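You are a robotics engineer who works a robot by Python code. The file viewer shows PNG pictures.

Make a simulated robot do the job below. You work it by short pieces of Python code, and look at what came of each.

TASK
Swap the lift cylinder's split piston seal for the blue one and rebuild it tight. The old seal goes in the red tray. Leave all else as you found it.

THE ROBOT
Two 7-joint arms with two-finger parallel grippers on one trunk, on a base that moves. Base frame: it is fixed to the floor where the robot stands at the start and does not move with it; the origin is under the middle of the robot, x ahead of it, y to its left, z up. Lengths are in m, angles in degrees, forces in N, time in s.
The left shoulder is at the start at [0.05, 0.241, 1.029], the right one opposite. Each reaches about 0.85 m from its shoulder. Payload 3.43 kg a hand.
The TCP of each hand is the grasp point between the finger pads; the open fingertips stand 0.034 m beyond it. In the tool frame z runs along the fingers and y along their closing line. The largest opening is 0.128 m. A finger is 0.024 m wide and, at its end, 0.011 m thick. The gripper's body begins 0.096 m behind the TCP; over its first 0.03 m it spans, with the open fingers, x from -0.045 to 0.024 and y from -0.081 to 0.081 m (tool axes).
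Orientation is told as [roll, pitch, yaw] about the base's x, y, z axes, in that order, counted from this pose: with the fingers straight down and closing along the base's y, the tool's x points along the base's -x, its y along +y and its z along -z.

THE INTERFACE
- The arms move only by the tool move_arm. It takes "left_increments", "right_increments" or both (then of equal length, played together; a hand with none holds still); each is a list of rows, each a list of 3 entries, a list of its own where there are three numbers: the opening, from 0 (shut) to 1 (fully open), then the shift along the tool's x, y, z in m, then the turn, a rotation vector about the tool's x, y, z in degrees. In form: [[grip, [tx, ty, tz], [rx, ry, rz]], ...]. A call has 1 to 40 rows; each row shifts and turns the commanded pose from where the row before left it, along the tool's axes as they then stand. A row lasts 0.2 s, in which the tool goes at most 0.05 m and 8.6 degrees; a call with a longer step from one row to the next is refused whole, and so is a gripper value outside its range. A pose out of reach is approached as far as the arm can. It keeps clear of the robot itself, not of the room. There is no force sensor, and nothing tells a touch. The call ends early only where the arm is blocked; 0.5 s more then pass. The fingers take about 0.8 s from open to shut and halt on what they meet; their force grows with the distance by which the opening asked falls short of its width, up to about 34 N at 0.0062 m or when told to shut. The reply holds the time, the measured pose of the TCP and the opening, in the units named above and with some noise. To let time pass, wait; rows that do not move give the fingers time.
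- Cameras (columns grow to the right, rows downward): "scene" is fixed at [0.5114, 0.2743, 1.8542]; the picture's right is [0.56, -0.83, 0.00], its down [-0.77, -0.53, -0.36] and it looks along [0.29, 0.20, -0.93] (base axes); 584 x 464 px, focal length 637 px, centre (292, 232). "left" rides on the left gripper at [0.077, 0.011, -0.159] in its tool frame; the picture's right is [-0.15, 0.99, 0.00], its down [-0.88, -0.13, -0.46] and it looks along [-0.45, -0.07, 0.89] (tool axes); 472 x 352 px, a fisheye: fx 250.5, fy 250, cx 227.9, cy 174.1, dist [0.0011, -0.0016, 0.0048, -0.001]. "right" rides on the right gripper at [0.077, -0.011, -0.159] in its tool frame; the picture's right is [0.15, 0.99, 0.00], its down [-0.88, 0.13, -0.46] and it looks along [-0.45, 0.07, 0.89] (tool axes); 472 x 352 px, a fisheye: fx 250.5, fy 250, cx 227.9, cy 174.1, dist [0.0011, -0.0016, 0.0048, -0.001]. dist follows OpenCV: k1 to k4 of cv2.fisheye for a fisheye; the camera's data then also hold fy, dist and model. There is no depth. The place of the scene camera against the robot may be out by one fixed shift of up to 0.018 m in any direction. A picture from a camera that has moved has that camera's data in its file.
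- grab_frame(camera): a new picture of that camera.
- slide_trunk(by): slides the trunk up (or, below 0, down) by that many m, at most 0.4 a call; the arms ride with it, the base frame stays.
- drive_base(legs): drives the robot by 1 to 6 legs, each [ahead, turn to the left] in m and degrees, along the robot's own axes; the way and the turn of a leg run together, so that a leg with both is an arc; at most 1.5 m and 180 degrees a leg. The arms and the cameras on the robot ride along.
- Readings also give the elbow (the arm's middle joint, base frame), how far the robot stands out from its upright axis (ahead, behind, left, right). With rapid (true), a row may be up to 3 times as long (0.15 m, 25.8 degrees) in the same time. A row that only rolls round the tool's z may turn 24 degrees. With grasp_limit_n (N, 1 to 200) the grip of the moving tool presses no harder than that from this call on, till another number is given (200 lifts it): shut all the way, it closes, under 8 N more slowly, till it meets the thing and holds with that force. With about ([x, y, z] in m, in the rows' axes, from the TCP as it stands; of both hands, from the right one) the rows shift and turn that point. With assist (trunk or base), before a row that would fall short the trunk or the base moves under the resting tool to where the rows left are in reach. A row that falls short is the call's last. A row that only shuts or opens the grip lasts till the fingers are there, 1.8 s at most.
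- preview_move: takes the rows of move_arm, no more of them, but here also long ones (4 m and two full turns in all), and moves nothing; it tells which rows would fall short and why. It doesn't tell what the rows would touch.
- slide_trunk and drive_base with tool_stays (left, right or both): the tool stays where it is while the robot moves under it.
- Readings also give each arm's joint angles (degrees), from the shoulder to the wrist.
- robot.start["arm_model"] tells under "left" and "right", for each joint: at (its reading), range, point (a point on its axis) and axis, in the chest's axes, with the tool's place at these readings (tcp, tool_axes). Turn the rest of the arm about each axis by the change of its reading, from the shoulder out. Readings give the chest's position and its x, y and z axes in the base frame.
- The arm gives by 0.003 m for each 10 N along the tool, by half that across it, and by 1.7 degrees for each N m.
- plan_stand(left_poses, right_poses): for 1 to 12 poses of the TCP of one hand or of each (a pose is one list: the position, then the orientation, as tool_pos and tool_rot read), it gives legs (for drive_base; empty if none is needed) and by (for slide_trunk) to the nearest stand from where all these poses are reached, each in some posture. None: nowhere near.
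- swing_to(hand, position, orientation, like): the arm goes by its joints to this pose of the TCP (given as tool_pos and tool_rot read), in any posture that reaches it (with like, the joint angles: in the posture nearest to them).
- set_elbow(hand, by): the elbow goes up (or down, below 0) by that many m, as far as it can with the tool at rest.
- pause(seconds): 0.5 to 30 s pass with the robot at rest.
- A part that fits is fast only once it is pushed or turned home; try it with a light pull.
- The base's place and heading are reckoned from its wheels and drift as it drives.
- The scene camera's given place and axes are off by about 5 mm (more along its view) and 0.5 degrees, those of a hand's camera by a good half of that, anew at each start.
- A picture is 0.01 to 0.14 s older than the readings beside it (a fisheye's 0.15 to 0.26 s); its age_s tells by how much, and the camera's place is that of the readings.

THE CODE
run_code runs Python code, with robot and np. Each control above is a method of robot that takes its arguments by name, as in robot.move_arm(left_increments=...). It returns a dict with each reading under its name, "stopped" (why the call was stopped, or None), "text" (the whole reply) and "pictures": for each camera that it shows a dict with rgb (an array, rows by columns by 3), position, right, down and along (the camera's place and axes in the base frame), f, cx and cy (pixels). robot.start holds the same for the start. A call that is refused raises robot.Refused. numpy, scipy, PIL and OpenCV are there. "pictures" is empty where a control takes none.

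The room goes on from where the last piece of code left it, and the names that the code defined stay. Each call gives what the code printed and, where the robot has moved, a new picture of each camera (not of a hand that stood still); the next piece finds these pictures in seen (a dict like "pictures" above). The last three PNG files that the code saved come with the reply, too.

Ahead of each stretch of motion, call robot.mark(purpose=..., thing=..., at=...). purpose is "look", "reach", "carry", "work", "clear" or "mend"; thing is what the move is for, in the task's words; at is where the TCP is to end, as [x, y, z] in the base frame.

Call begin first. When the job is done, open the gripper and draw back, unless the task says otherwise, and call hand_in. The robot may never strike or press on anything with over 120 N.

Request:
begin()

```text
The code runs in /workdir/runs/start0.
time: 0.0
left_tool_pos: [0.3982, 0.4346, 1.0498]
left_tool_rot: [0.0, 0.1, 0.0]
left_grip_width: 0.128
left_joint angles: [-13.4, 126.6, 28.2, 85.7, 125.4, -102.0, 13.1]
left_elbow: [0.1121, 0.4852, 1.2106]
right_tool_pos: [0.3689, 0.0539, 1.1008]
right_tool_rot: [0.0, 0.0, 0.0]
right_grip_width: 0.1281
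right_joint angles: [122.8, -2.8, -72.5, 66.4, -63.4, 115.2, -99.6]
right_elbow: [0.3077, -0.2068, 1.2003]
trunk travel left (down, up): [-0.2, 0.201]
robot x, y, heading: [0.001, 0.0037, 0.0]
stands out: [0.444, 0.28, 0.553, 0.294]
chest position: [-0.0002, -0.0009, 1.0282]
chest axes: [[1.0, 0.0, 0.0], [0.0, 1.0, 0.0], [0.0, 0.0, 1.0]]
at 0 s; pictures: scene, right, left
```

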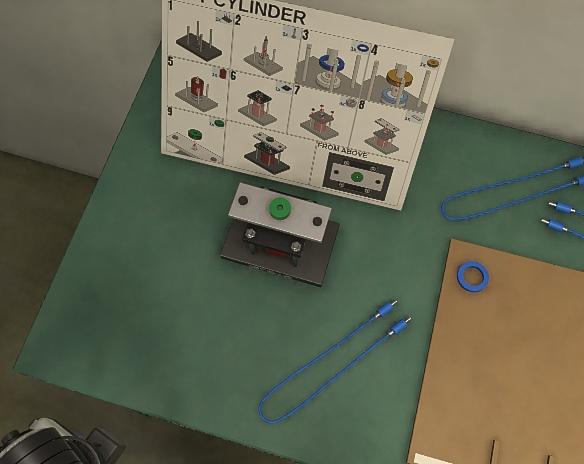

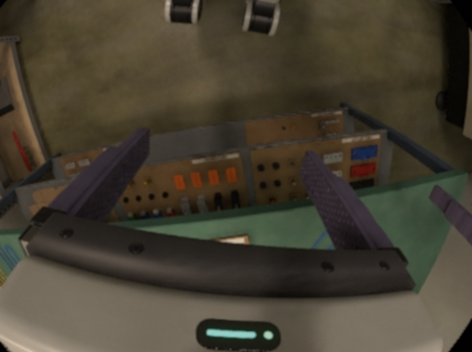

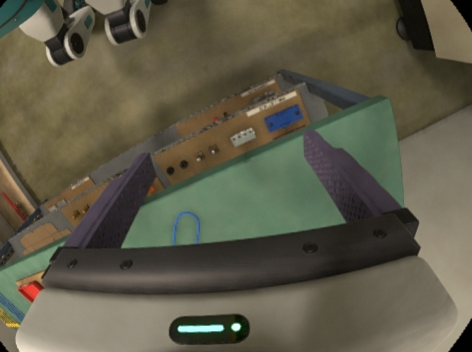

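```python
from PIL import Image
import cv2, json
S=robot.start
print({k:v for k,v in S.items() if k not in ('pictures','text')})
for k,p in S['pictures'].items():
    print(k,{a:b for a,b in p.items() if a!='rgb'})
im=S['pictures']['scene']['rgb']
def crop(im,x0,y0,x1,y1,s,name):
    c=Image.fromarray(im[y0:y1,x0:x1]).resize(((x1-x0)*s,(y1-y0)*s),Image.LANCZOS); c.save(name)
crop(im,150,0,460,220,4,'a.png')
crop(im,200,160,360,300,7,'b.png')
```

```text
{'stopped': None, 'time': 0.0, 'left_tool_pos': [0.3982, 0.4346, 1.0498], 'left_tool_rot': [0.0, 0.1, 0.0], 'left_grip_width': 0.128, 'left_joint angles': [-13.4, 126.6, 28.2, 85.7, 125.4, -102.0, 13.1], 'left_elbow': [0.1121, 0.4852, 1.2106], 'right_tool_pos': [0.3689, 0.0539, 1.1008], 'right_tool_rot': [0.0, 0.0, 0.0], 'right_grip_width': 0.1281, 'right_joint angles': [122.8, -2.8, -72.5, 66.4, -63.4, 115.2, -99.6], 'right_elbow': [0.3077, -0.2068, 1.2003], 'trunk travel left (down, up)': [-0.2, 0.201], 'robot x, y, heading': [0.001, 0.0037, 0.0], 'stands out': [0.444, 0.28, 0.553, 0.294], 'chest position': [-0.0002, -0.0009, 1.0282], 'chest axes': [[1.0, 0.0, 0.0], [0.0, 1.0, 0.0], [0.0, 0.0, 1.0]], 'arm_model': {'left': {'at': [-13.38, 126.65, 28.19, 85.7, 125.41, -101.99, 13.06], 'range': [[-66.0, 170.0], [-23.0, 147.0], [-147.0, 147.0], [2.0, 144.0], [-164.0, 164.0], [-115.0, 115.0], [-172.0, 172.0]], 'point': [[0.05, 0.1768, 0.0], [0.05, 0.2412, 0.0], [0.0628, 0.3158, 0.054], [0.1117, 0.4842, 0.1833], [0.2045, 0.4794, 0.2146], [0.3989, 0.4343, 0.257], [0.3989, 0.4343, 0.202]], 'axis': [[0.0, -1.0, 0.0], [0.9728, 0.0, -0.2314], [-0.1382, -0.8023, -0.5807], [0.296, 0.5261, -0.7973], [-0.9529, 0.221, -0.2079], [-0.226, -0.9741, 0.0001], [-0.0001, 0.0001, 1.0]], 'slides': [False, False, False, False, False, False, False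], 'tcp': [0.3989, 0.4343, 0.021], 'tool_axes': [[-1.0, 0.0, -0.0001], [0.0, 1.0, -0.0001], [0.0001, -0.0001, -1.0]]}, 'right': {'at': [122.84, -2.76, -72.52, 66.4, -63.38, 115.16, -99.64], 'range': [[-66.0, 170.0], [-23.0, 147.0], [-147.0, 147.0], [2.0, 144.0], [-164.0, 164.0], [-115.0, 115.0], [-172.0, 172.0]], 'point': [[0.05, -0.1767, 0.0], [0.05, -0.2411, 0.0], [0.128, -0.2367, 0.0504], [0.3061, -0.2071, 0.1725], [0.3376, -0.1282, 0.2214], [0.3685, 0.0538, 0.3082], [0.3685, 0.0538, 0.2532]], 'axis': [[0.0, -1.0, 0.0], [0.5423, 0.0, -0.8402], [0.8392, 0.0482, 0.5417], [-0.5051, -0.3, 0.8092], [0.1513, 0.8923, 0.4253], [-0.9859, 0.167, 0.0003], [-0.0003, 0.0001, -1.0]], 'slides': [False, False, False, False, False, False, False], 'tcp': [0.3684, 0.0538, 0.0722], 'tool_axes': [[-1.0, -0.0004, 0.0003], [-0.0004, 1.0, 0.0001], [-0.0003, 0.0001, -1.0]]}}}
scene {'position': array([0.5114, 0.2743, 1.8542]), 'right': array([ 0.5634, -0.8262,  0.    ]), 'down': array([-0.7717, -0.5263, -0.357 ]), 'along': array([ 0.2949,  0.2011, -0.9341]), 'f': 637.4, 'cx': 292.0, 'cy': 232.0, 'age_s': 0.088}
right {'position': array([0.292 , 0.0417, 1.2606]), 'right': array([-0.1466,  0.9892, -0.001 ]), 'down': array([0.8809, 0.131 , 0.4549]), 'along': array([ 0.45  ,  0.0657, -0.8905]), 'f': 250.5, 'cx': 227.9, 'cy': 174.1, 'fy': 250.0, 'dist': array([ 0.0011, -0.0016,  0.0048, -0.001 ]), 'model': 'fisheye', 'age_s': 0.201}
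left {'position': array([0.3216, 0.4465, 1.2092]), 'right': array([ 1.471e-01,  9.891e-01, -4.000e-04]), 'down': array([ 0.8801, -0.1306,  0.4565]), 'along': array([ 0.4515, -0.0675, -0.8897]), 'f': 250.5, 'cx': 227.9, 'cy': 174.1, 'fy': 250.0, 'dist': array([ 0.0011, -0.0016,  0.0048, -0.001 ]), 'model': 'fisheye', 'age_s': 0.212}
at 0 s; pictures: a.png, b.png
```

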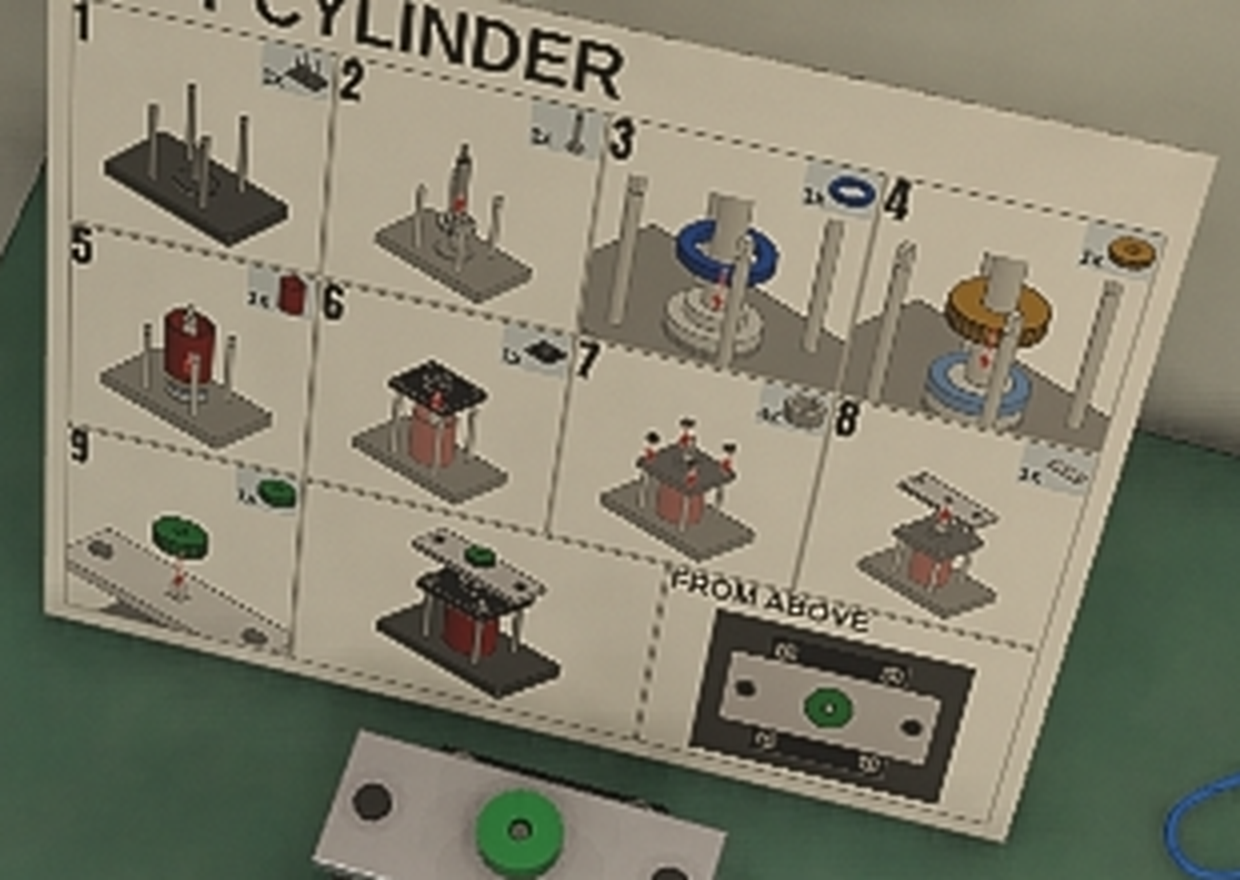

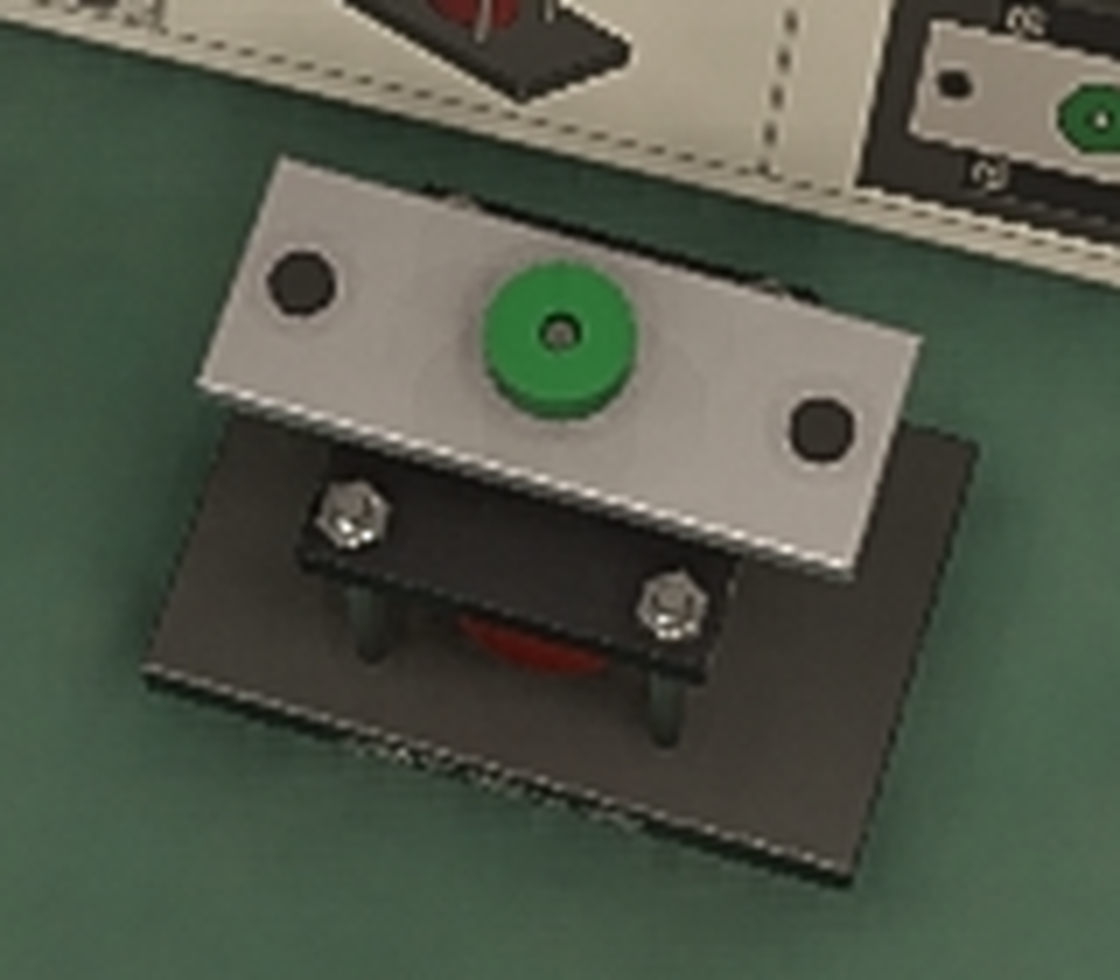

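```python
def avg(cam,n=8):
    ims=[]
    for i in range(n):
        r=robot.grab_frame(camera=cam); p=r['pictures'][cam]; ims.append(p['rgb'].astype(float))
    p=dict(p); p['rgb']=np.clip(np.mean(ims,0),0,255).astype(np.uint8); return p
sc0=avg('scene',12); L0=avg('left',6); R0=avg('right',6)
crop(sc0['rgb'],0,0,584,464,2,'a.png')
crop(L0['rgb'],0,0,472,352,3,'b.png')
crop(R0['rgb'],0,0,472,352,3,'c.png')
print(robot.grab_frame(camera='scene')['text'])
```

```text
taken
at 0 s; pictures: a.png, b.png, c.png
```

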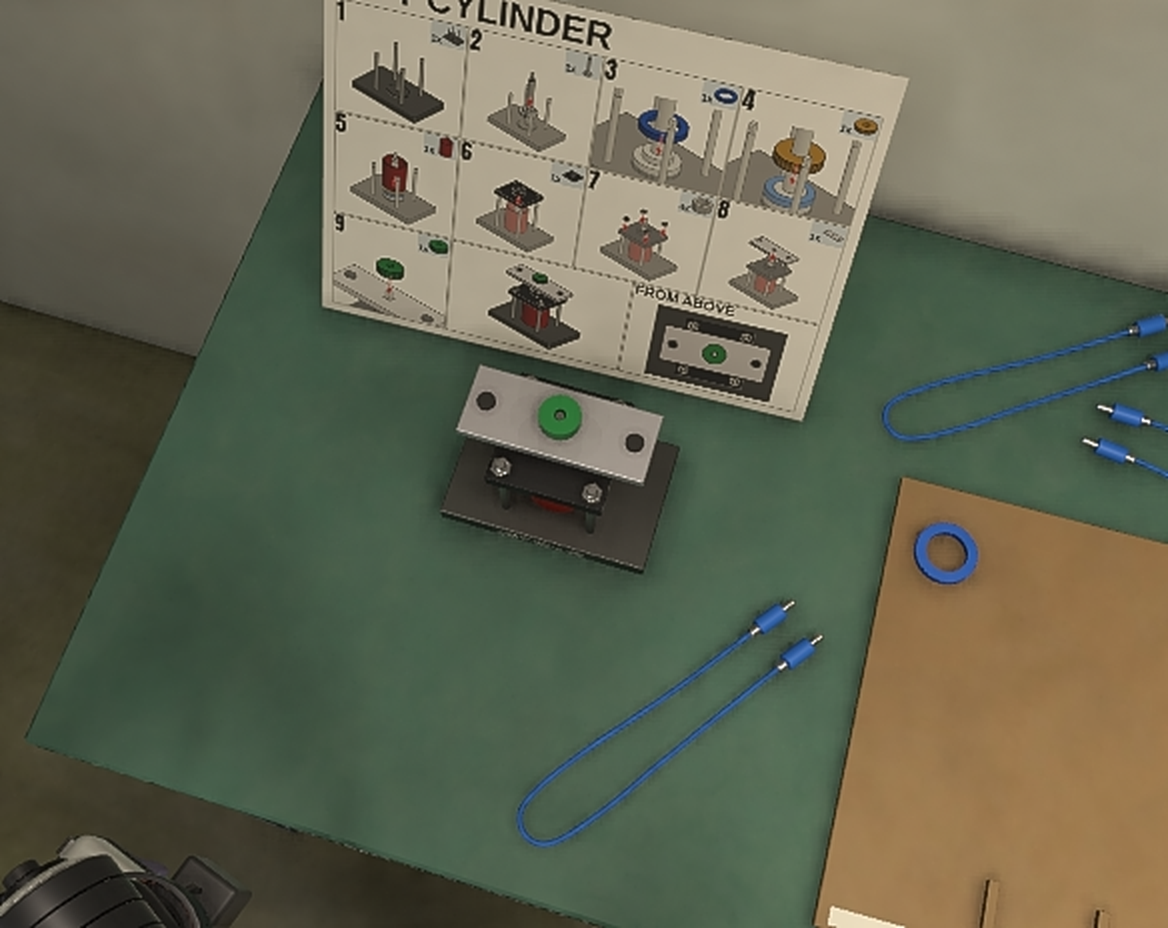

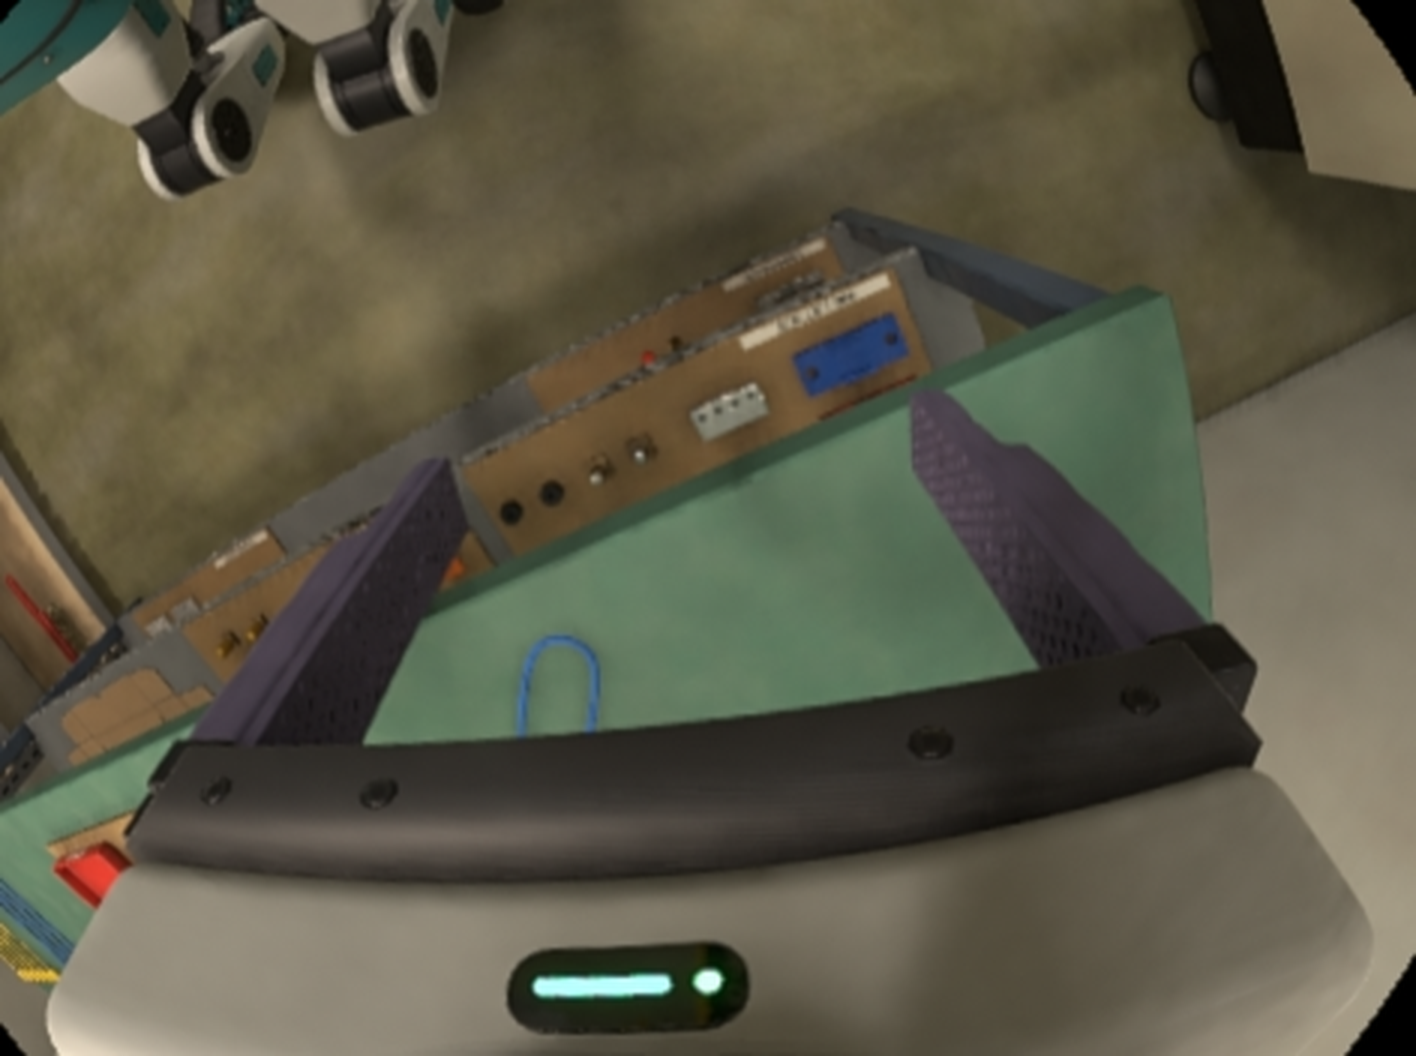

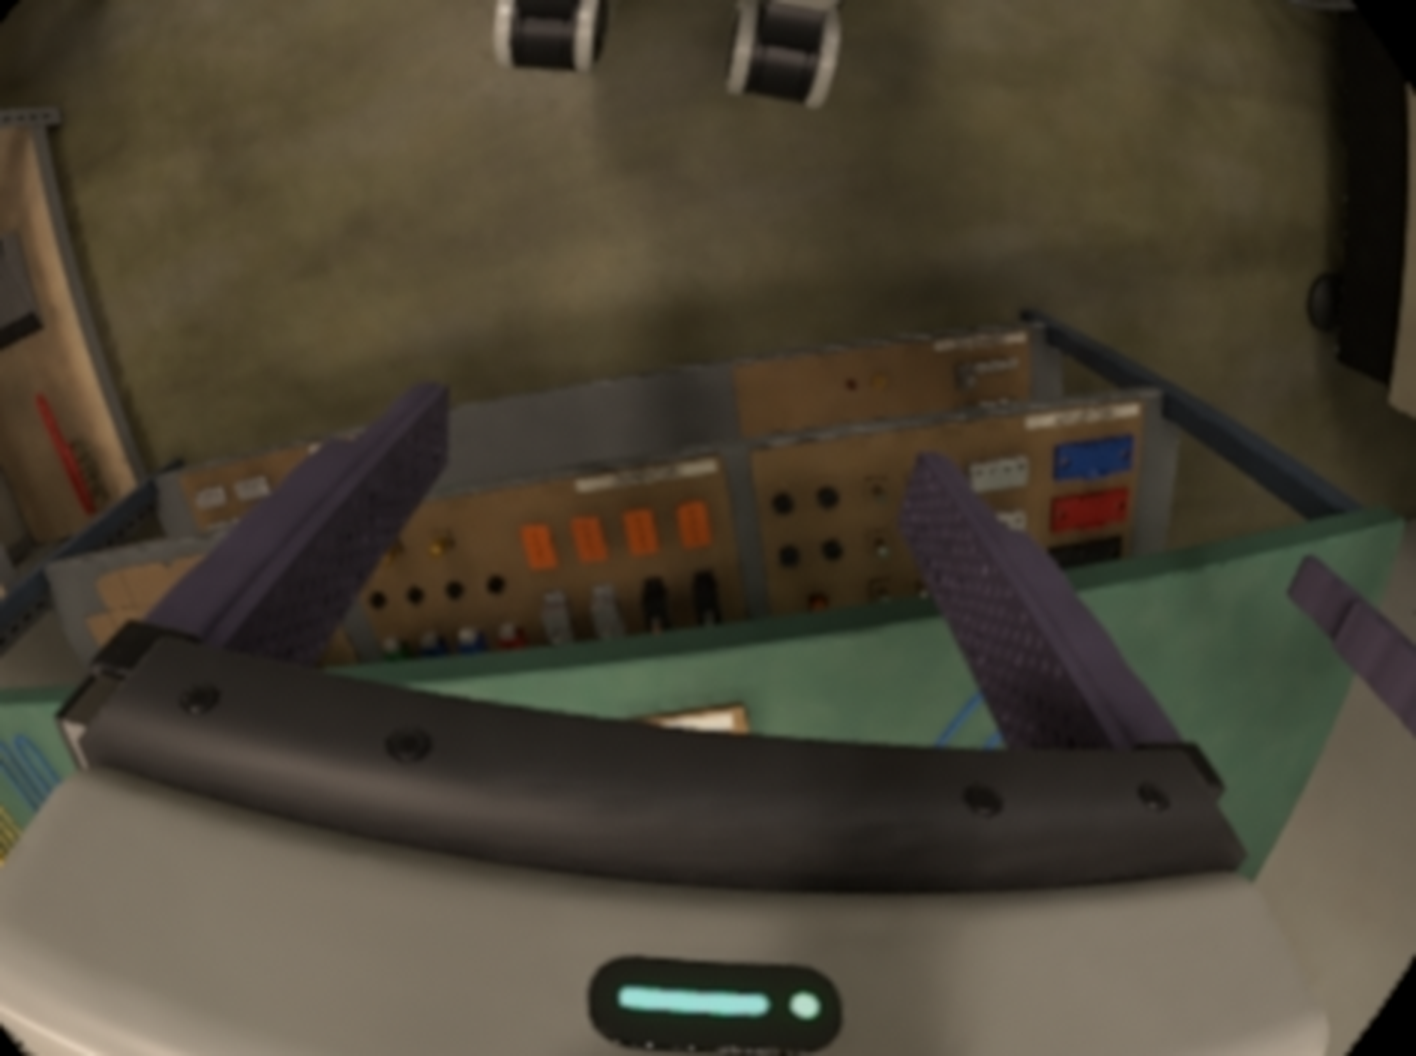

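```python
from scipy.spatial.transform import Rotation as Rot
from scipy.optimize import least_squares
def ray(p,u,v):
    if p.get('model')=='fisheye':
        K=np.array([[p['f'],0,p['cx']],[0,p['fy'],p['cy']],[0,0,1]])
        x=(u-p['cx'])/p['f']; y=(v-p['cy'])/p['fy']; td=np.hypot(x,y); th=td; k=p['dist']
        for i in range(10):
            th=td/(1+k[0]*th**2+k[1]*th**4+k[2]*th**6+k[3]*th**8)
        s=np.sin(th)/max(td,1e-12); d=np.array([x*s,y*s,np.cos(th)])
    else:
        d=np.array([(u-p['cx'])/p['f'],(v-p['cy'])/p['f'],1.])
    d=d[0]*np.array(p['right'])+d[1]*np.array(p['down'])+d[2]*np.array(p['along'])
    return np.array(p['position'],float),d/np.linalg.norm(d)
def proj(p,X):
    X=np.atleast_2d(np.array(X,float))-p['position']
    x=X@p['right'];y=X@p['down'];z=X@p['along']
    if p.get('model')=='fisheye':
        r=np.hypot(x,y); th=np.arctan2(r,z);k=p['dist']
        td=th*(1+k[0]*th**2+k[1]*th**4+k[2]*th**6+k[3]*th**8); s=td/np.maximum(r,1e-12)
        return np.stack([p['cx']+p['f']*x*s,p['cy']+p['fy']*y*s],1)
    return np.stack([p['cx']+p['f']*x/z,p['cy']+p['f']*y/z],1)
def onz(p,u,v,z):
    o,d=ray(p,u,v); return o+d*(z-o[2])/d[2]
def tri(obs):
    A=np.zeros((3,3));b=np.zeros(3)
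    for p,u,v in obs:
        o,d=ray(p,u,v);M=np.eye(3)-np.outer(d,d);A+=M;b+=M@o
    X=np.linalg.solve(A,b)
    return X,[np.round(proj(p,X)[0]-[u,v],1) for p,u,v in obs]
np.set_printoptions(precision=4,suppress=True,linewidth=150)
print(tri([(sc0,13.5,369),(L0,388.5,98),(R0,466.5,173.5)]))
print(tri([(sc0,13.5,369),(L0,388.5,98)]))
print(tri([(sc0,266,421.5),(L0,186.5,212)]))
```

```text
(array([0.4014, 0.7124, 0.847 ]), [array([ 7.3, -0.2]), array([ 4.7, -1.8]), array([ 0.4, -0.8])])
(array([0.4003, 0.7139, 0.8445]), [array([6.8, 0.1]), array([ 4.6, -2.8])])
(array([0.5501, 0.3458, 0.8783]), [array([0.6, 1.5]), array([1.3, 0.5])])
at 0 s; pictures: none, as the robot has not moved
```

```python
for z in (0.86,):
    for n,(u,v) in dict(corner=(13.5,369),edge=(300,462),base_fl=(221,257),base_fr=(321.5,286),base_br=(339.5,225),blue=(473,276),boardTL=(451,239),boardBL=(407,462),posterL=(161,152),posterR=(401.5,210),cable=(266,421),plug1=(396,301),plug2=(410,318),loop2=(442,210),wall=(437,108)).items():
        print(n,onz(sc0,u,v,z))
    print('tray',onz(L0,30,291,z+0.02),onz(L0,17,284,z), 'board corner', onz(R0,248,235,z))
    print('L edge',[onz(L0,u/3,v/3,z) for u,v in [(1165,295),(700,490),(430,615),(0,810)]])
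    print('R edge',[onz(R0,u/3,v/3,z) for u,v in [(1400,520),(900,625),(430,680),(0,700)]])
for z in (0.98,1.0,1.02,1.05):
    print(z,onz(sc0,280,207.5,z),onz(sc0,243,200,z),onz(sc0,317.5,221,z))
crop(sc0['rgb'],150,0,460,120,4,'a.png')
crop(sc0['rgb'],150,80,460,220,4,'b.png')
crop(sc0['rgb'],200,160,360,300,7,'c.png')
```

```text
corner [0.3962 0.7159 0.86  ]
edge [0.5334 0.2751 0.86  ]
base_fl [0.7231 0.56   0.86  ]
base_fr [0.7749 0.3962 0.86  ]
base_br [0.8805 0.4296 0.86  ]
blue [0.9279 0.2019 0.86  ]
boardTL [0.9639 0.2629 0.86  ]
boardBL [0.6219 0.1453 0.86  ]
posterL [0.8199 0.7628 0.86  ]
posterR [0.9626 0.3577 0.86  ]
cable [0.5526 0.3496 0.86  ]
plug1 [0.8214 0.2838 0.86  ]
plug2 [0.8101 0.2512 0.86  ]
loop2 [1.0012 0.3011 0.86  ]
wall [1.1705 0.4071 0.86  ]
tray [ 0.8103 -0.2625  0.88  ] [ 0.8123 -0.3576  0.86  ] board corner [0.6308 0.1342 0.86  ]
L edge [array([0.4019, 0.6928, 0.86  ]), array([0.4816, 0.431 , 0.86  ]), array([0.5374, 0.2643, 0.86  ]), array([ 0.7493, -0.4041,  0.86  ])]
R edge [array([0.3999, 0.6917, 0.86  ]), array([0.5495, 0.2254, 0.86  ]), array([ 0.6463, -0.0892,  0.86  ]), array([ 0.8091, -0.611 ,  0.86  ])]
0.98 [0.8096 0.4993 0.98  ] [0.7884 0.552  0.98  ] [0.823  0.4412 0.98  ]
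1.0 [0.8028 0.4942 1.    ] [0.7821 0.5456 1.    ] [0.8159 0.4374 1.    ]
1.02 [0.796 0.489 1.02 ] [0.7758 0.5393 1.02  ] [0.8087 0.4335 1.02  ]
1.05 [0.7857 0.4813 1.05  ] [0.7662 0.5298 1.05  ] [0.7981 0.4278 1.05  ]
at 0 s; pictures: a.png, b.png, c.png
```

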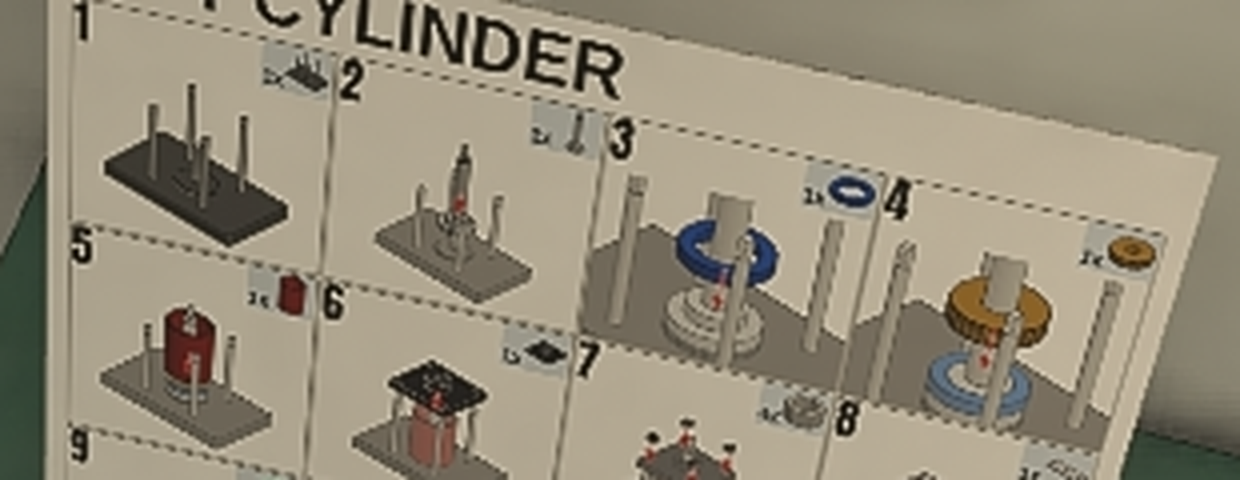

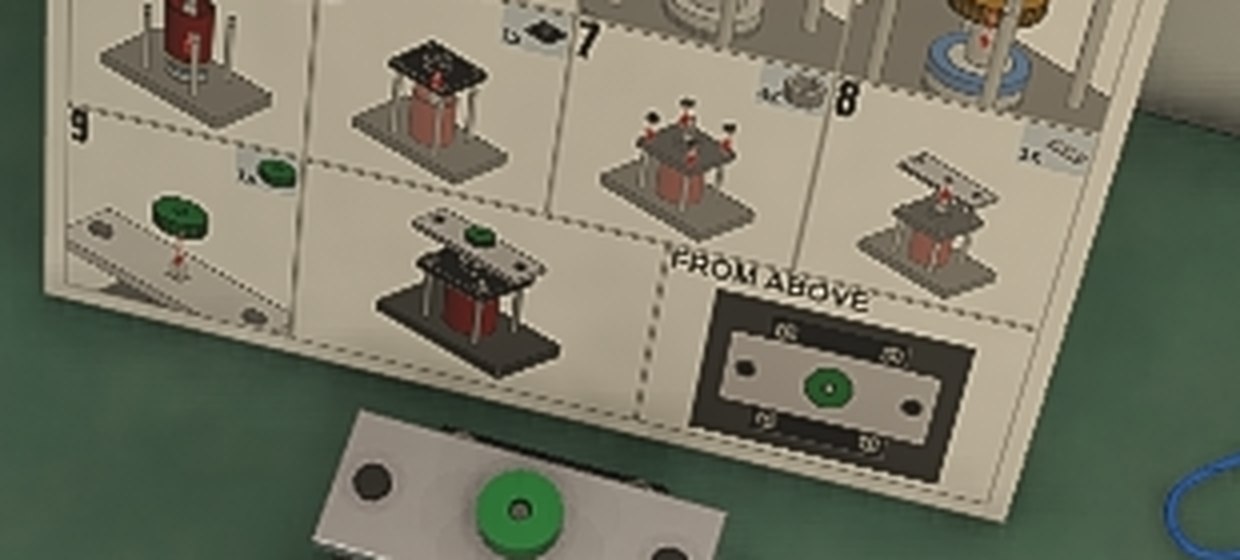

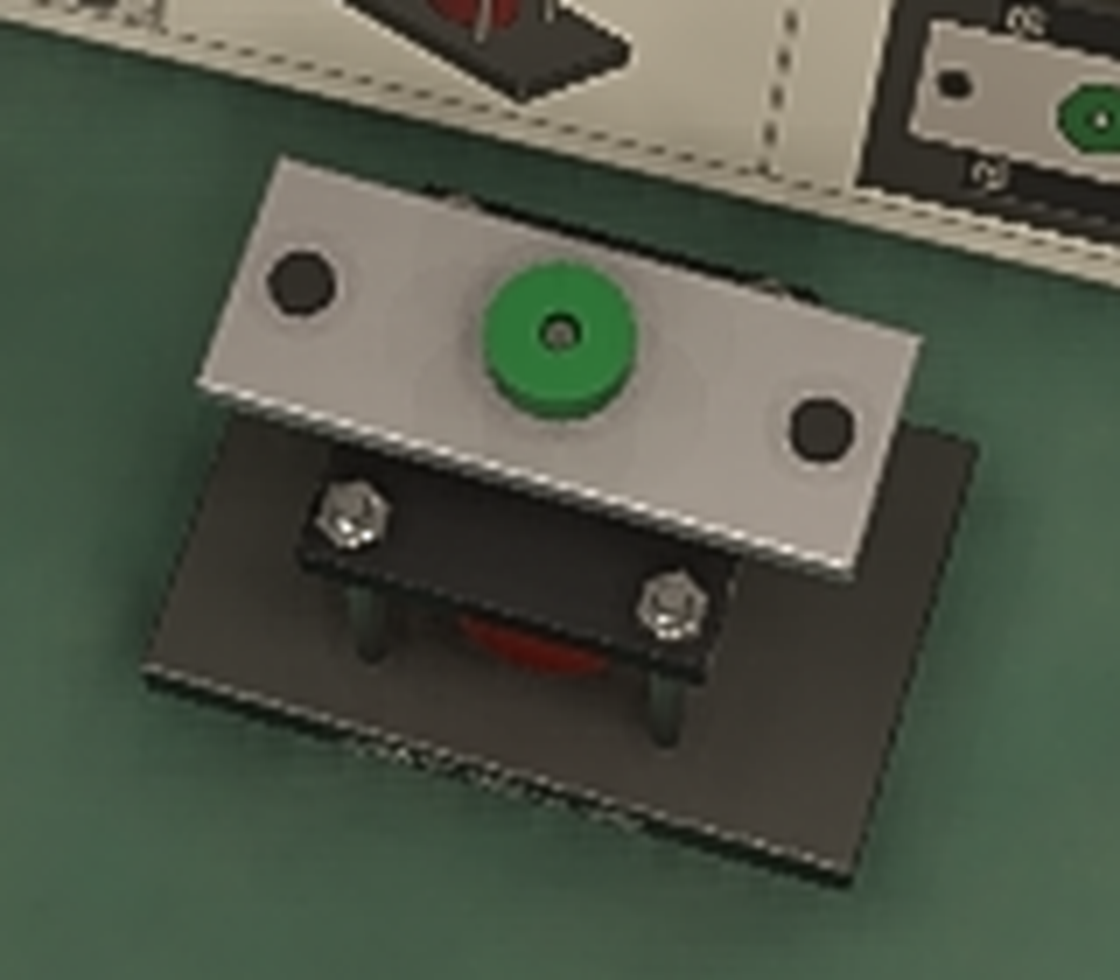

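```python
print(tri([(R0,548/3,35/3),(L0,195/3,152/3)]))
print(tri([(R0,785/3,65/3),(L0,378/3,80/3)]))
print('shelf', tri([(R0,1158/3,392/3),(L0,915/3,252/3)]), tri([(R0,1025/3,315/3),(L0,838/3,213/3)]))
# poster: assume top right corner above the bottom right, in the plane of the right edge
en=np.array([0.954,0.30,0]); et=np.array([-0.30,0.954,0]); O=np.array([0.40,0.695,0])
pl=onz(sc0,161,152,0.86); pr=onz(sc0,401.5,210,0.86); w=(pl-pr)/np.linalg.norm(pl-pr)
o,d=ray(sc0,454,39); s=((pr-o)@w)/(d@w); top=o+s*d; print('poster top',top,top-pr,(top-O)@en,(pr-O)@en,(pl-O)@en)
for poses in ([[[0.80,0.49,1.12,0,0,17.5],[0.80,0.49,0.9,0,0,17.5],[0.6,0.6,0.9,0,0,17.5]],[[0.80,0.49,1.08,0,0,17.5],[0.80,0.49,0.9,0,0,17.5],[0.928,0.2,0.89,0,0,17.5],[0.81,-0.28,0.95,0,0,17.5]]],):
    try:
        r=robot.plan_stand(left_poses=poses[0],right_poses=poses[1]); print(r)
    except Exception as e: print(e)
print([m for m in dir(robot) if not m.startswith('_')])
```

```text
(array([ 0.1518, -0.1354,  0.3703]), [array([-0.1,  0.2]), array([-0.1, -0.2])])
(array([0.1524, 0.1337, 0.3867]), [array([ 0. , -0.2]), array([0. , 0.2])])
shelf (array([0.427 , 0.6641, 0.4662]), [array([-0.2,  1. ]), array([-0.1, -1.3])]) (array([0.423 , 0.6763, 0.0094]), [array([-0. ,  0.1]), array([-0. , -0.2])])
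poster top [1.1004 0.4062 1.13  ] [0.1378 0.0485 0.27  ] 0.5815142186290371 0.4355223804282979 0.4209445317247721
{'stopped': None, 'text': 'legs: None\nby: None', 'legs': None, 'by': None, 'pictures': {}}
['Refused', 'start']
at 0 s; pictures: scene
```

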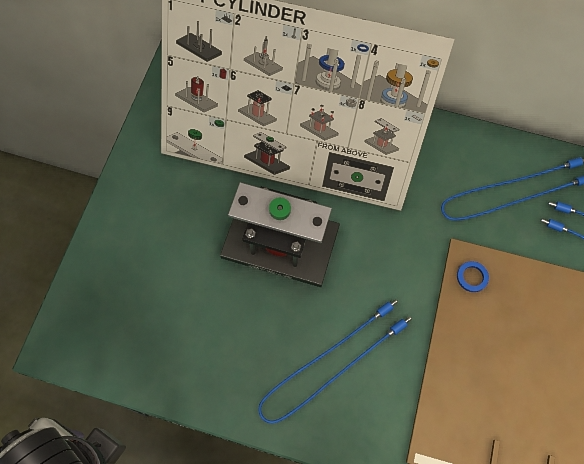

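```python
print('cart',onz(L0,1210/3,85/3,0.03),onz(L0,1310/3,172/3,0.7), onz(R0,1322/3,300/3,0.03))
print(tri([(L0,1210/3,85/3),(R0,1322/3,300/3)]))
R00=np.diag([-1.,1,-1])
def rpy2R(r): return Rot.from_euler('xyz',r,degrees=True).as_matrix()@R00
def R2rpy(R): return Rot.from_matrix(R@R00).as_euler('xyz',degrees=True)
last=dict(S)
def show(r,hands=('left','right')):
    print('t',r['time'],'stopped',r['stopped'])
    for h in hands: print(h,r[h+'_tool_pos'],r[h+'_tool_rot'],r[h+'_grip_width'],r[h+'_joint angles'],r[h+'_elbow'])
robot.mark(purpose='reach',thing='lift cylinder',at=[0.398,0.435,1.23])
last=robot.slide_trunk(by=0.18); print(last['text'])
```

```text
cart [0.2035 1.3938 0.03  ] [0.3329 0.9693 0.7   ] [0.1919 1.3904 0.03  ]
(array([0.1959, 1.4104, 0.0106]), [array([ 0.1, -1. ]), array([-0.3,  0.7])])
time: 2.8
left_tool_pos: [0.3992, 0.4343, 1.229]
left_tool_rot: [0.0, 0.1, 0.0]
left_grip_width: 0.128
left_joint angles: [-13.3, 126.6, 28.1, 85.8, 125.4, -101.9, 13.1]
left_elbow: [0.1103, 0.4842, 1.3927]
right_tool_pos: [0.3683, 0.0546, 1.2805]
right_tool_rot: [0.0, 0.0, 0.0]
right_grip_width: 0.1281
right_joint angles: [122.6, -2.7, -72.4, 66.6, -63.5, 115.2, -99.5]
right_elbow: [0.3085, -0.2086, 1.3818]
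trunk travel left (down, up): [-0.38, 0.021]
robot x, y, heading: [0.001, 0.0037, 0.0]
stands out: [0.444, 0.28, 0.553, 0.294]
chest position: [0.0008, 0.0002, 1.2076]
chest axes: [[1.0, 0.0, -0.0001], [0.0, 1.0, 0.0], [0.0001, 0.0, 1.0]]
at 3 s; pictures: scene, right, left
```

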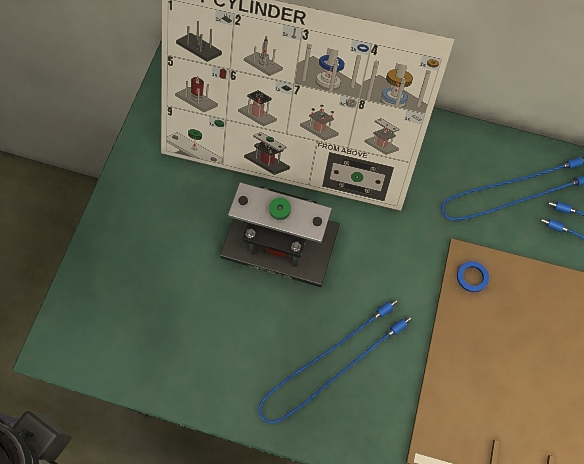

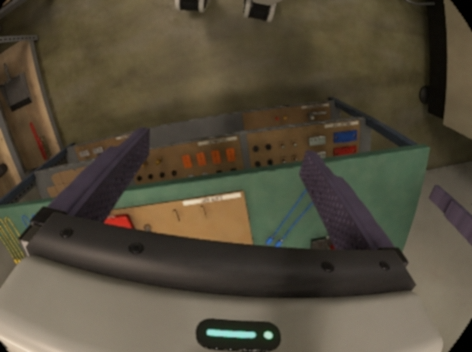

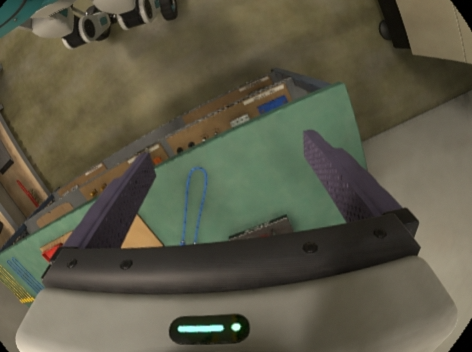

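```python
L1=avg('left',5); R1=avg('right',5)
crop(L1['rgb'],0,0,472,280,3,'b.png')
crop(R1['rgb'],0,120,472,280,3,'c.png')
def legs_end(legs,x=0,y=0,h=0):
    out=[]
    for a,t in legs:
        for i in range(50):
            h+=np.radians(t)/100; x+=a/50*np.cos(h); y+=a/50*np.sin(h); h+=np.radians(t)/100
            out.append((x,y,h))
    return np.array(out)
goal=O-0.225*en-0.36*et; print(goal)
f=lambda p: legs_end([[0.10,p[0]],[p[1],0],[0.10,17.5-p[0]]],0.001,0.0037)[-1][:2]-goal[:2]
s=least_squares(f,[50,0.2]); print(s.x)
path=legs_end([[0.10,s.x[0]],[s.x[1],0],[0.10,17.5-s.x[0]]],0.001,0.0037)
for pt in [(0.17,-0.22),(0.17,0.22),(0.1,-0.3),(-0.28,-0.25)]:
    P=np.stack([path[:,0]+pt[0]*np.cos(path[:,2])-pt[1]*np.sin(path[:,2]),path[:,1]+pt[0]*np.sin(path[:,2])+pt[1]*np.cos(path[:,2])],1)
    print(pt,((P-O[:2])@en[:2]).max())
pt=(0.4,0.55);P=np.stack([path[:,0]+pt[0]*np.cos(path[:,2])-pt[1]*np.sin(path[:,2]),path[:,1]+pt[0]*np.sin(path[:,2])+pt[1]*np.cos(path[:,2])],1);print(P[::15])
```

```text
[0.2933 0.2841 0.    ]
[54.5115  0.2192]
(0.17, -0.22) -0.0428275015433863
(0.17, 0.22) -0.055183103665901456
(0.1, -0.3) -0.05760255326747434
(-0.28, -0.25) -0.39101314216270666
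[[ 0.3925  0.5612]
 [ 0.2492  0.6531]
 [ 0.0859  0.701 ]
 [-0.0842  0.701 ]
 [-0.101   0.732 ]
 [-0.0628  0.7856]
 [-0.0247  0.8391]
 [ 0.0562  0.8955]
 [ 0.2077  0.936 ]
 [ 0.3641  0.9465]]
at 3 s; pictures: b.png, c.png
```

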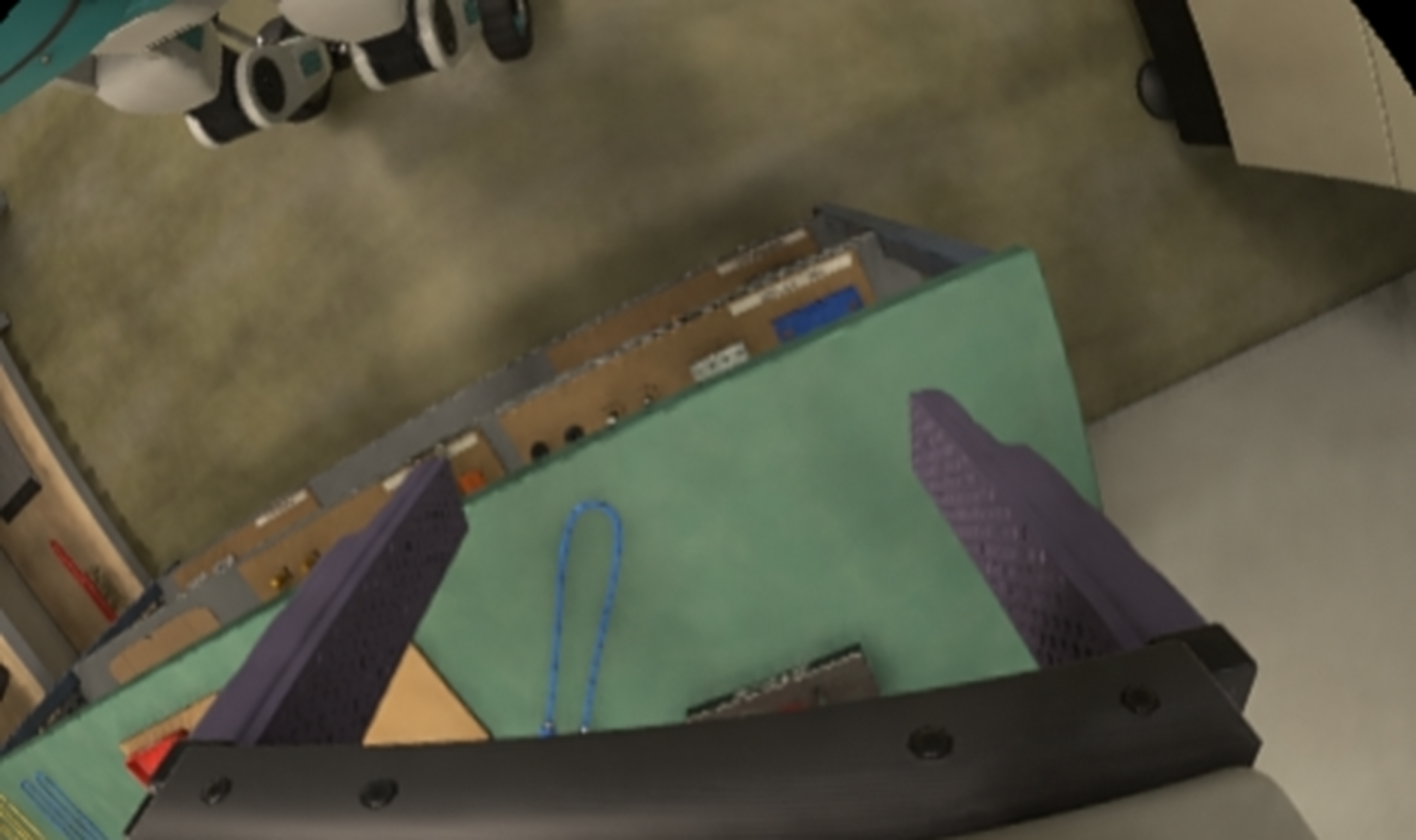

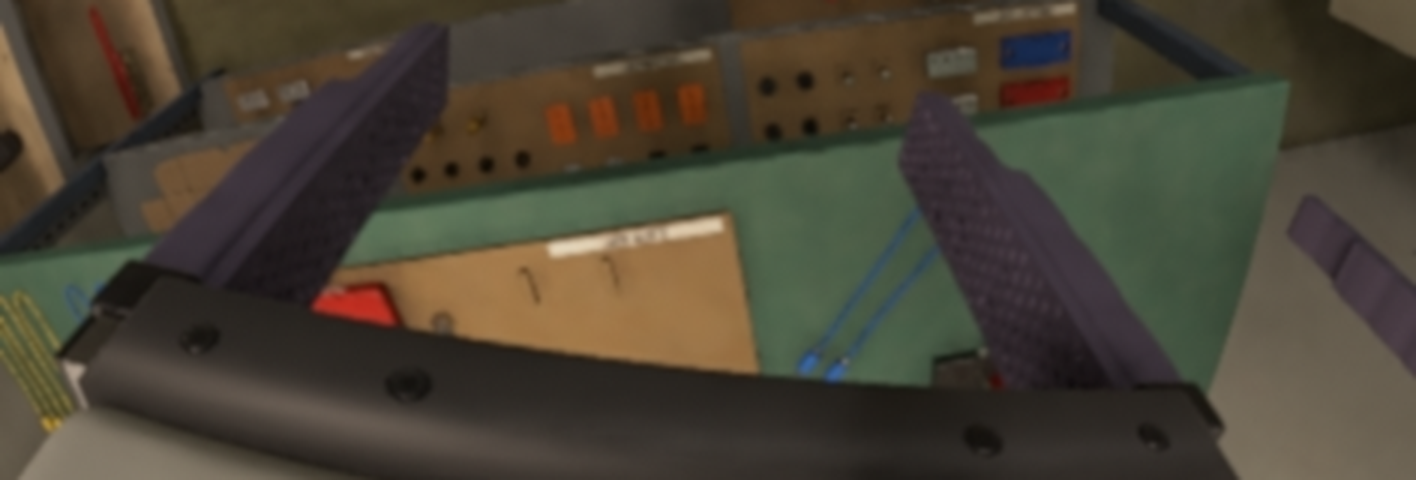

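```python
c,e=tri([(L0,1310/3,172/3),(L1,1238/3,162/3)]); print('cart corner',c,e)
print('table corner',tri([(L0,1168/3,295/3),(L1,1033/3,252/3),(R0,1400/3,521/3),(R1,1288/3,120+84/3)]))
print('cable',tri([(L0,560/3,637/3),(L1,594/3,503/3)]))
assert c[1]>1.1
robot.mark(purpose='reach',thing='lift cylinder',at=[0.543,0.818,1.23])
last=robot.drive_base(legs=[[0.10,54.5],[0.219,0],[0.10,-37.0]]); print(last['text'])
```

```text
cart corner [0.3392 1.3708 0.3091] [array([ 0. , -0.5]), array([-0. ,  0.5])]
table corner (array([0.4011, 0.6953, 0.8613]), [array([ 0.6, -0.3]), array([ 0.1, -0.9]), array([0.8, 0.5]), array([-1.2,  0.2])])
cable (array([0.5585, 0.3406, 0.8655]), [array([0.3, 0.1]), array([-0.2, -0.1])])
time: 12.2
left_tool_pos: [0.38, 0.8443, 1.2296]
left_tool_rot: [0.0, 0.0, 31.8]
left_grip_width: 0.128
left_joint angles: [-13.3, 126.7, 28.1, 85.8, 125.5, -101.9, 13.1]
left_elbow: [0.1062, 0.7326, 1.3901]
right_tool_pos: [0.5528, 0.505, 1.2808]
right_tool_rot: [0.0, 0.0, 31.8]
right_grip_width: 0.1281
right_joint angles: [122.7, -2.8, -72.3, 66.4, -63.6, 115.3, -99.6]
right_elbow: [0.6408, 0.2481, 1.3794]
trunk travel left (down, up): [-0.38, 0.021]
robot x, y, heading: [0.2665, 0.264, 31.9]
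stands out: [0.444, 0.28, 0.553, 0.294]
chest position: [0.2669, 0.2633, 1.2094]
chest axes: [[0.8503, 0.5264, 0.0], [-0.5264, 0.8503, 0.0], [0.0, 0.0, 1.0]]
stopped in leg 3: the robot was blocked (the scanner: something stands in the base's way); the commanded pose is now the measured one
at 12 s; pictures: scene, right, left
```

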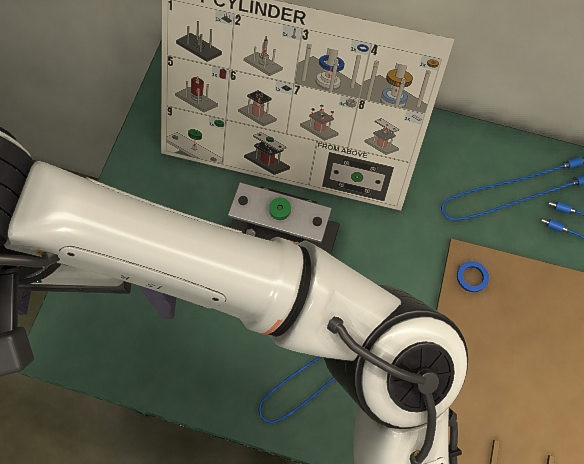

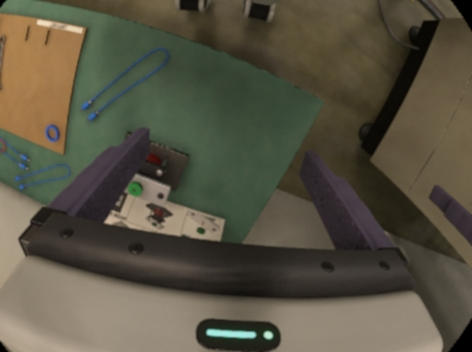

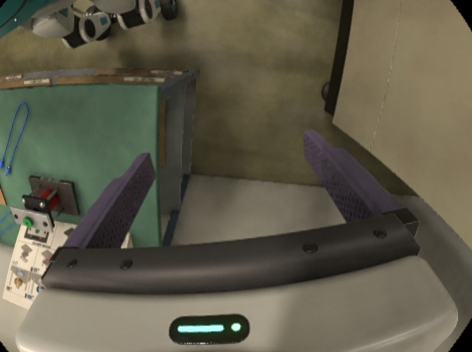

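```python
L2=avg('left',6); R2=avg('right',6)
crop(L2['rgb'],0,150,140,320,6,'b.png')
crop(R2['rgb'],0,0,240,250,5,'c.png')
print('knob',tri([(L2,27.5,223),(R2,134,189)]),tri([(L2,27.5,223),(R2,134,189),(sc0,280,207.5)]))
print('corner', onz(L2,158,85,0.862),onz(R2,323,100,0.862))
print('wheel', tri([(L1,507/3,25/3),(L0,480/3,-5/3)]), onz(L1,507/3,55/3,0.1))
for lp,rp in [([[0.80,0.49,1.12,0,0,17.5],[0.80,0.49,0.9,0,0,17.5]],None),(None,[[0.80,0.49,1.12,0,0,17.5],[0.80,0.49,0.9,0,0,17.5],[0.928,0.2,0.89,0,0,17.5],[0.81,-0.28,0.95,0,0,17.5]]),([[0.80,0.49,1.0,0,0,17.5]],[[0.80,0.49,1.0,0,0,17.5]])]:
    kw={}
    if lp: kw['left_poses']=lp
    if rp: kw['right_poses']=rp
    print(robot.plan_stand(**kw)['text'])
```

```text
knob (array([0.8212, 0.4699, 1.0051]), [array([-0.1, -0.8]), array([-0.1,  1. ])]) (array([0.7992, 0.4804, 1.0248]), [array([-2. , -0.7]), array([6. , 1.9]), array([6.2, 0.1])])
corner [0.4183 0.6988 0.862 ] [0.4174 0.6905 0.862 ]
wheel (array([0.0566, 0.2341, 0.2723]), [array([ 0.8, -0.7]), array([-1. ,  0.8])]) [0.0716 0.1884 0.1   ]
legs: [[-0.075, 0.0], [0.0, -60.0]]
by: 0.0
legs: [[0.0, 45.0], [-0.1061, 0.0], [0.0, -15.0]]
by: 0.0
legs: None
by: None
at 12 s; pictures: scene, b.png, c.png
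```

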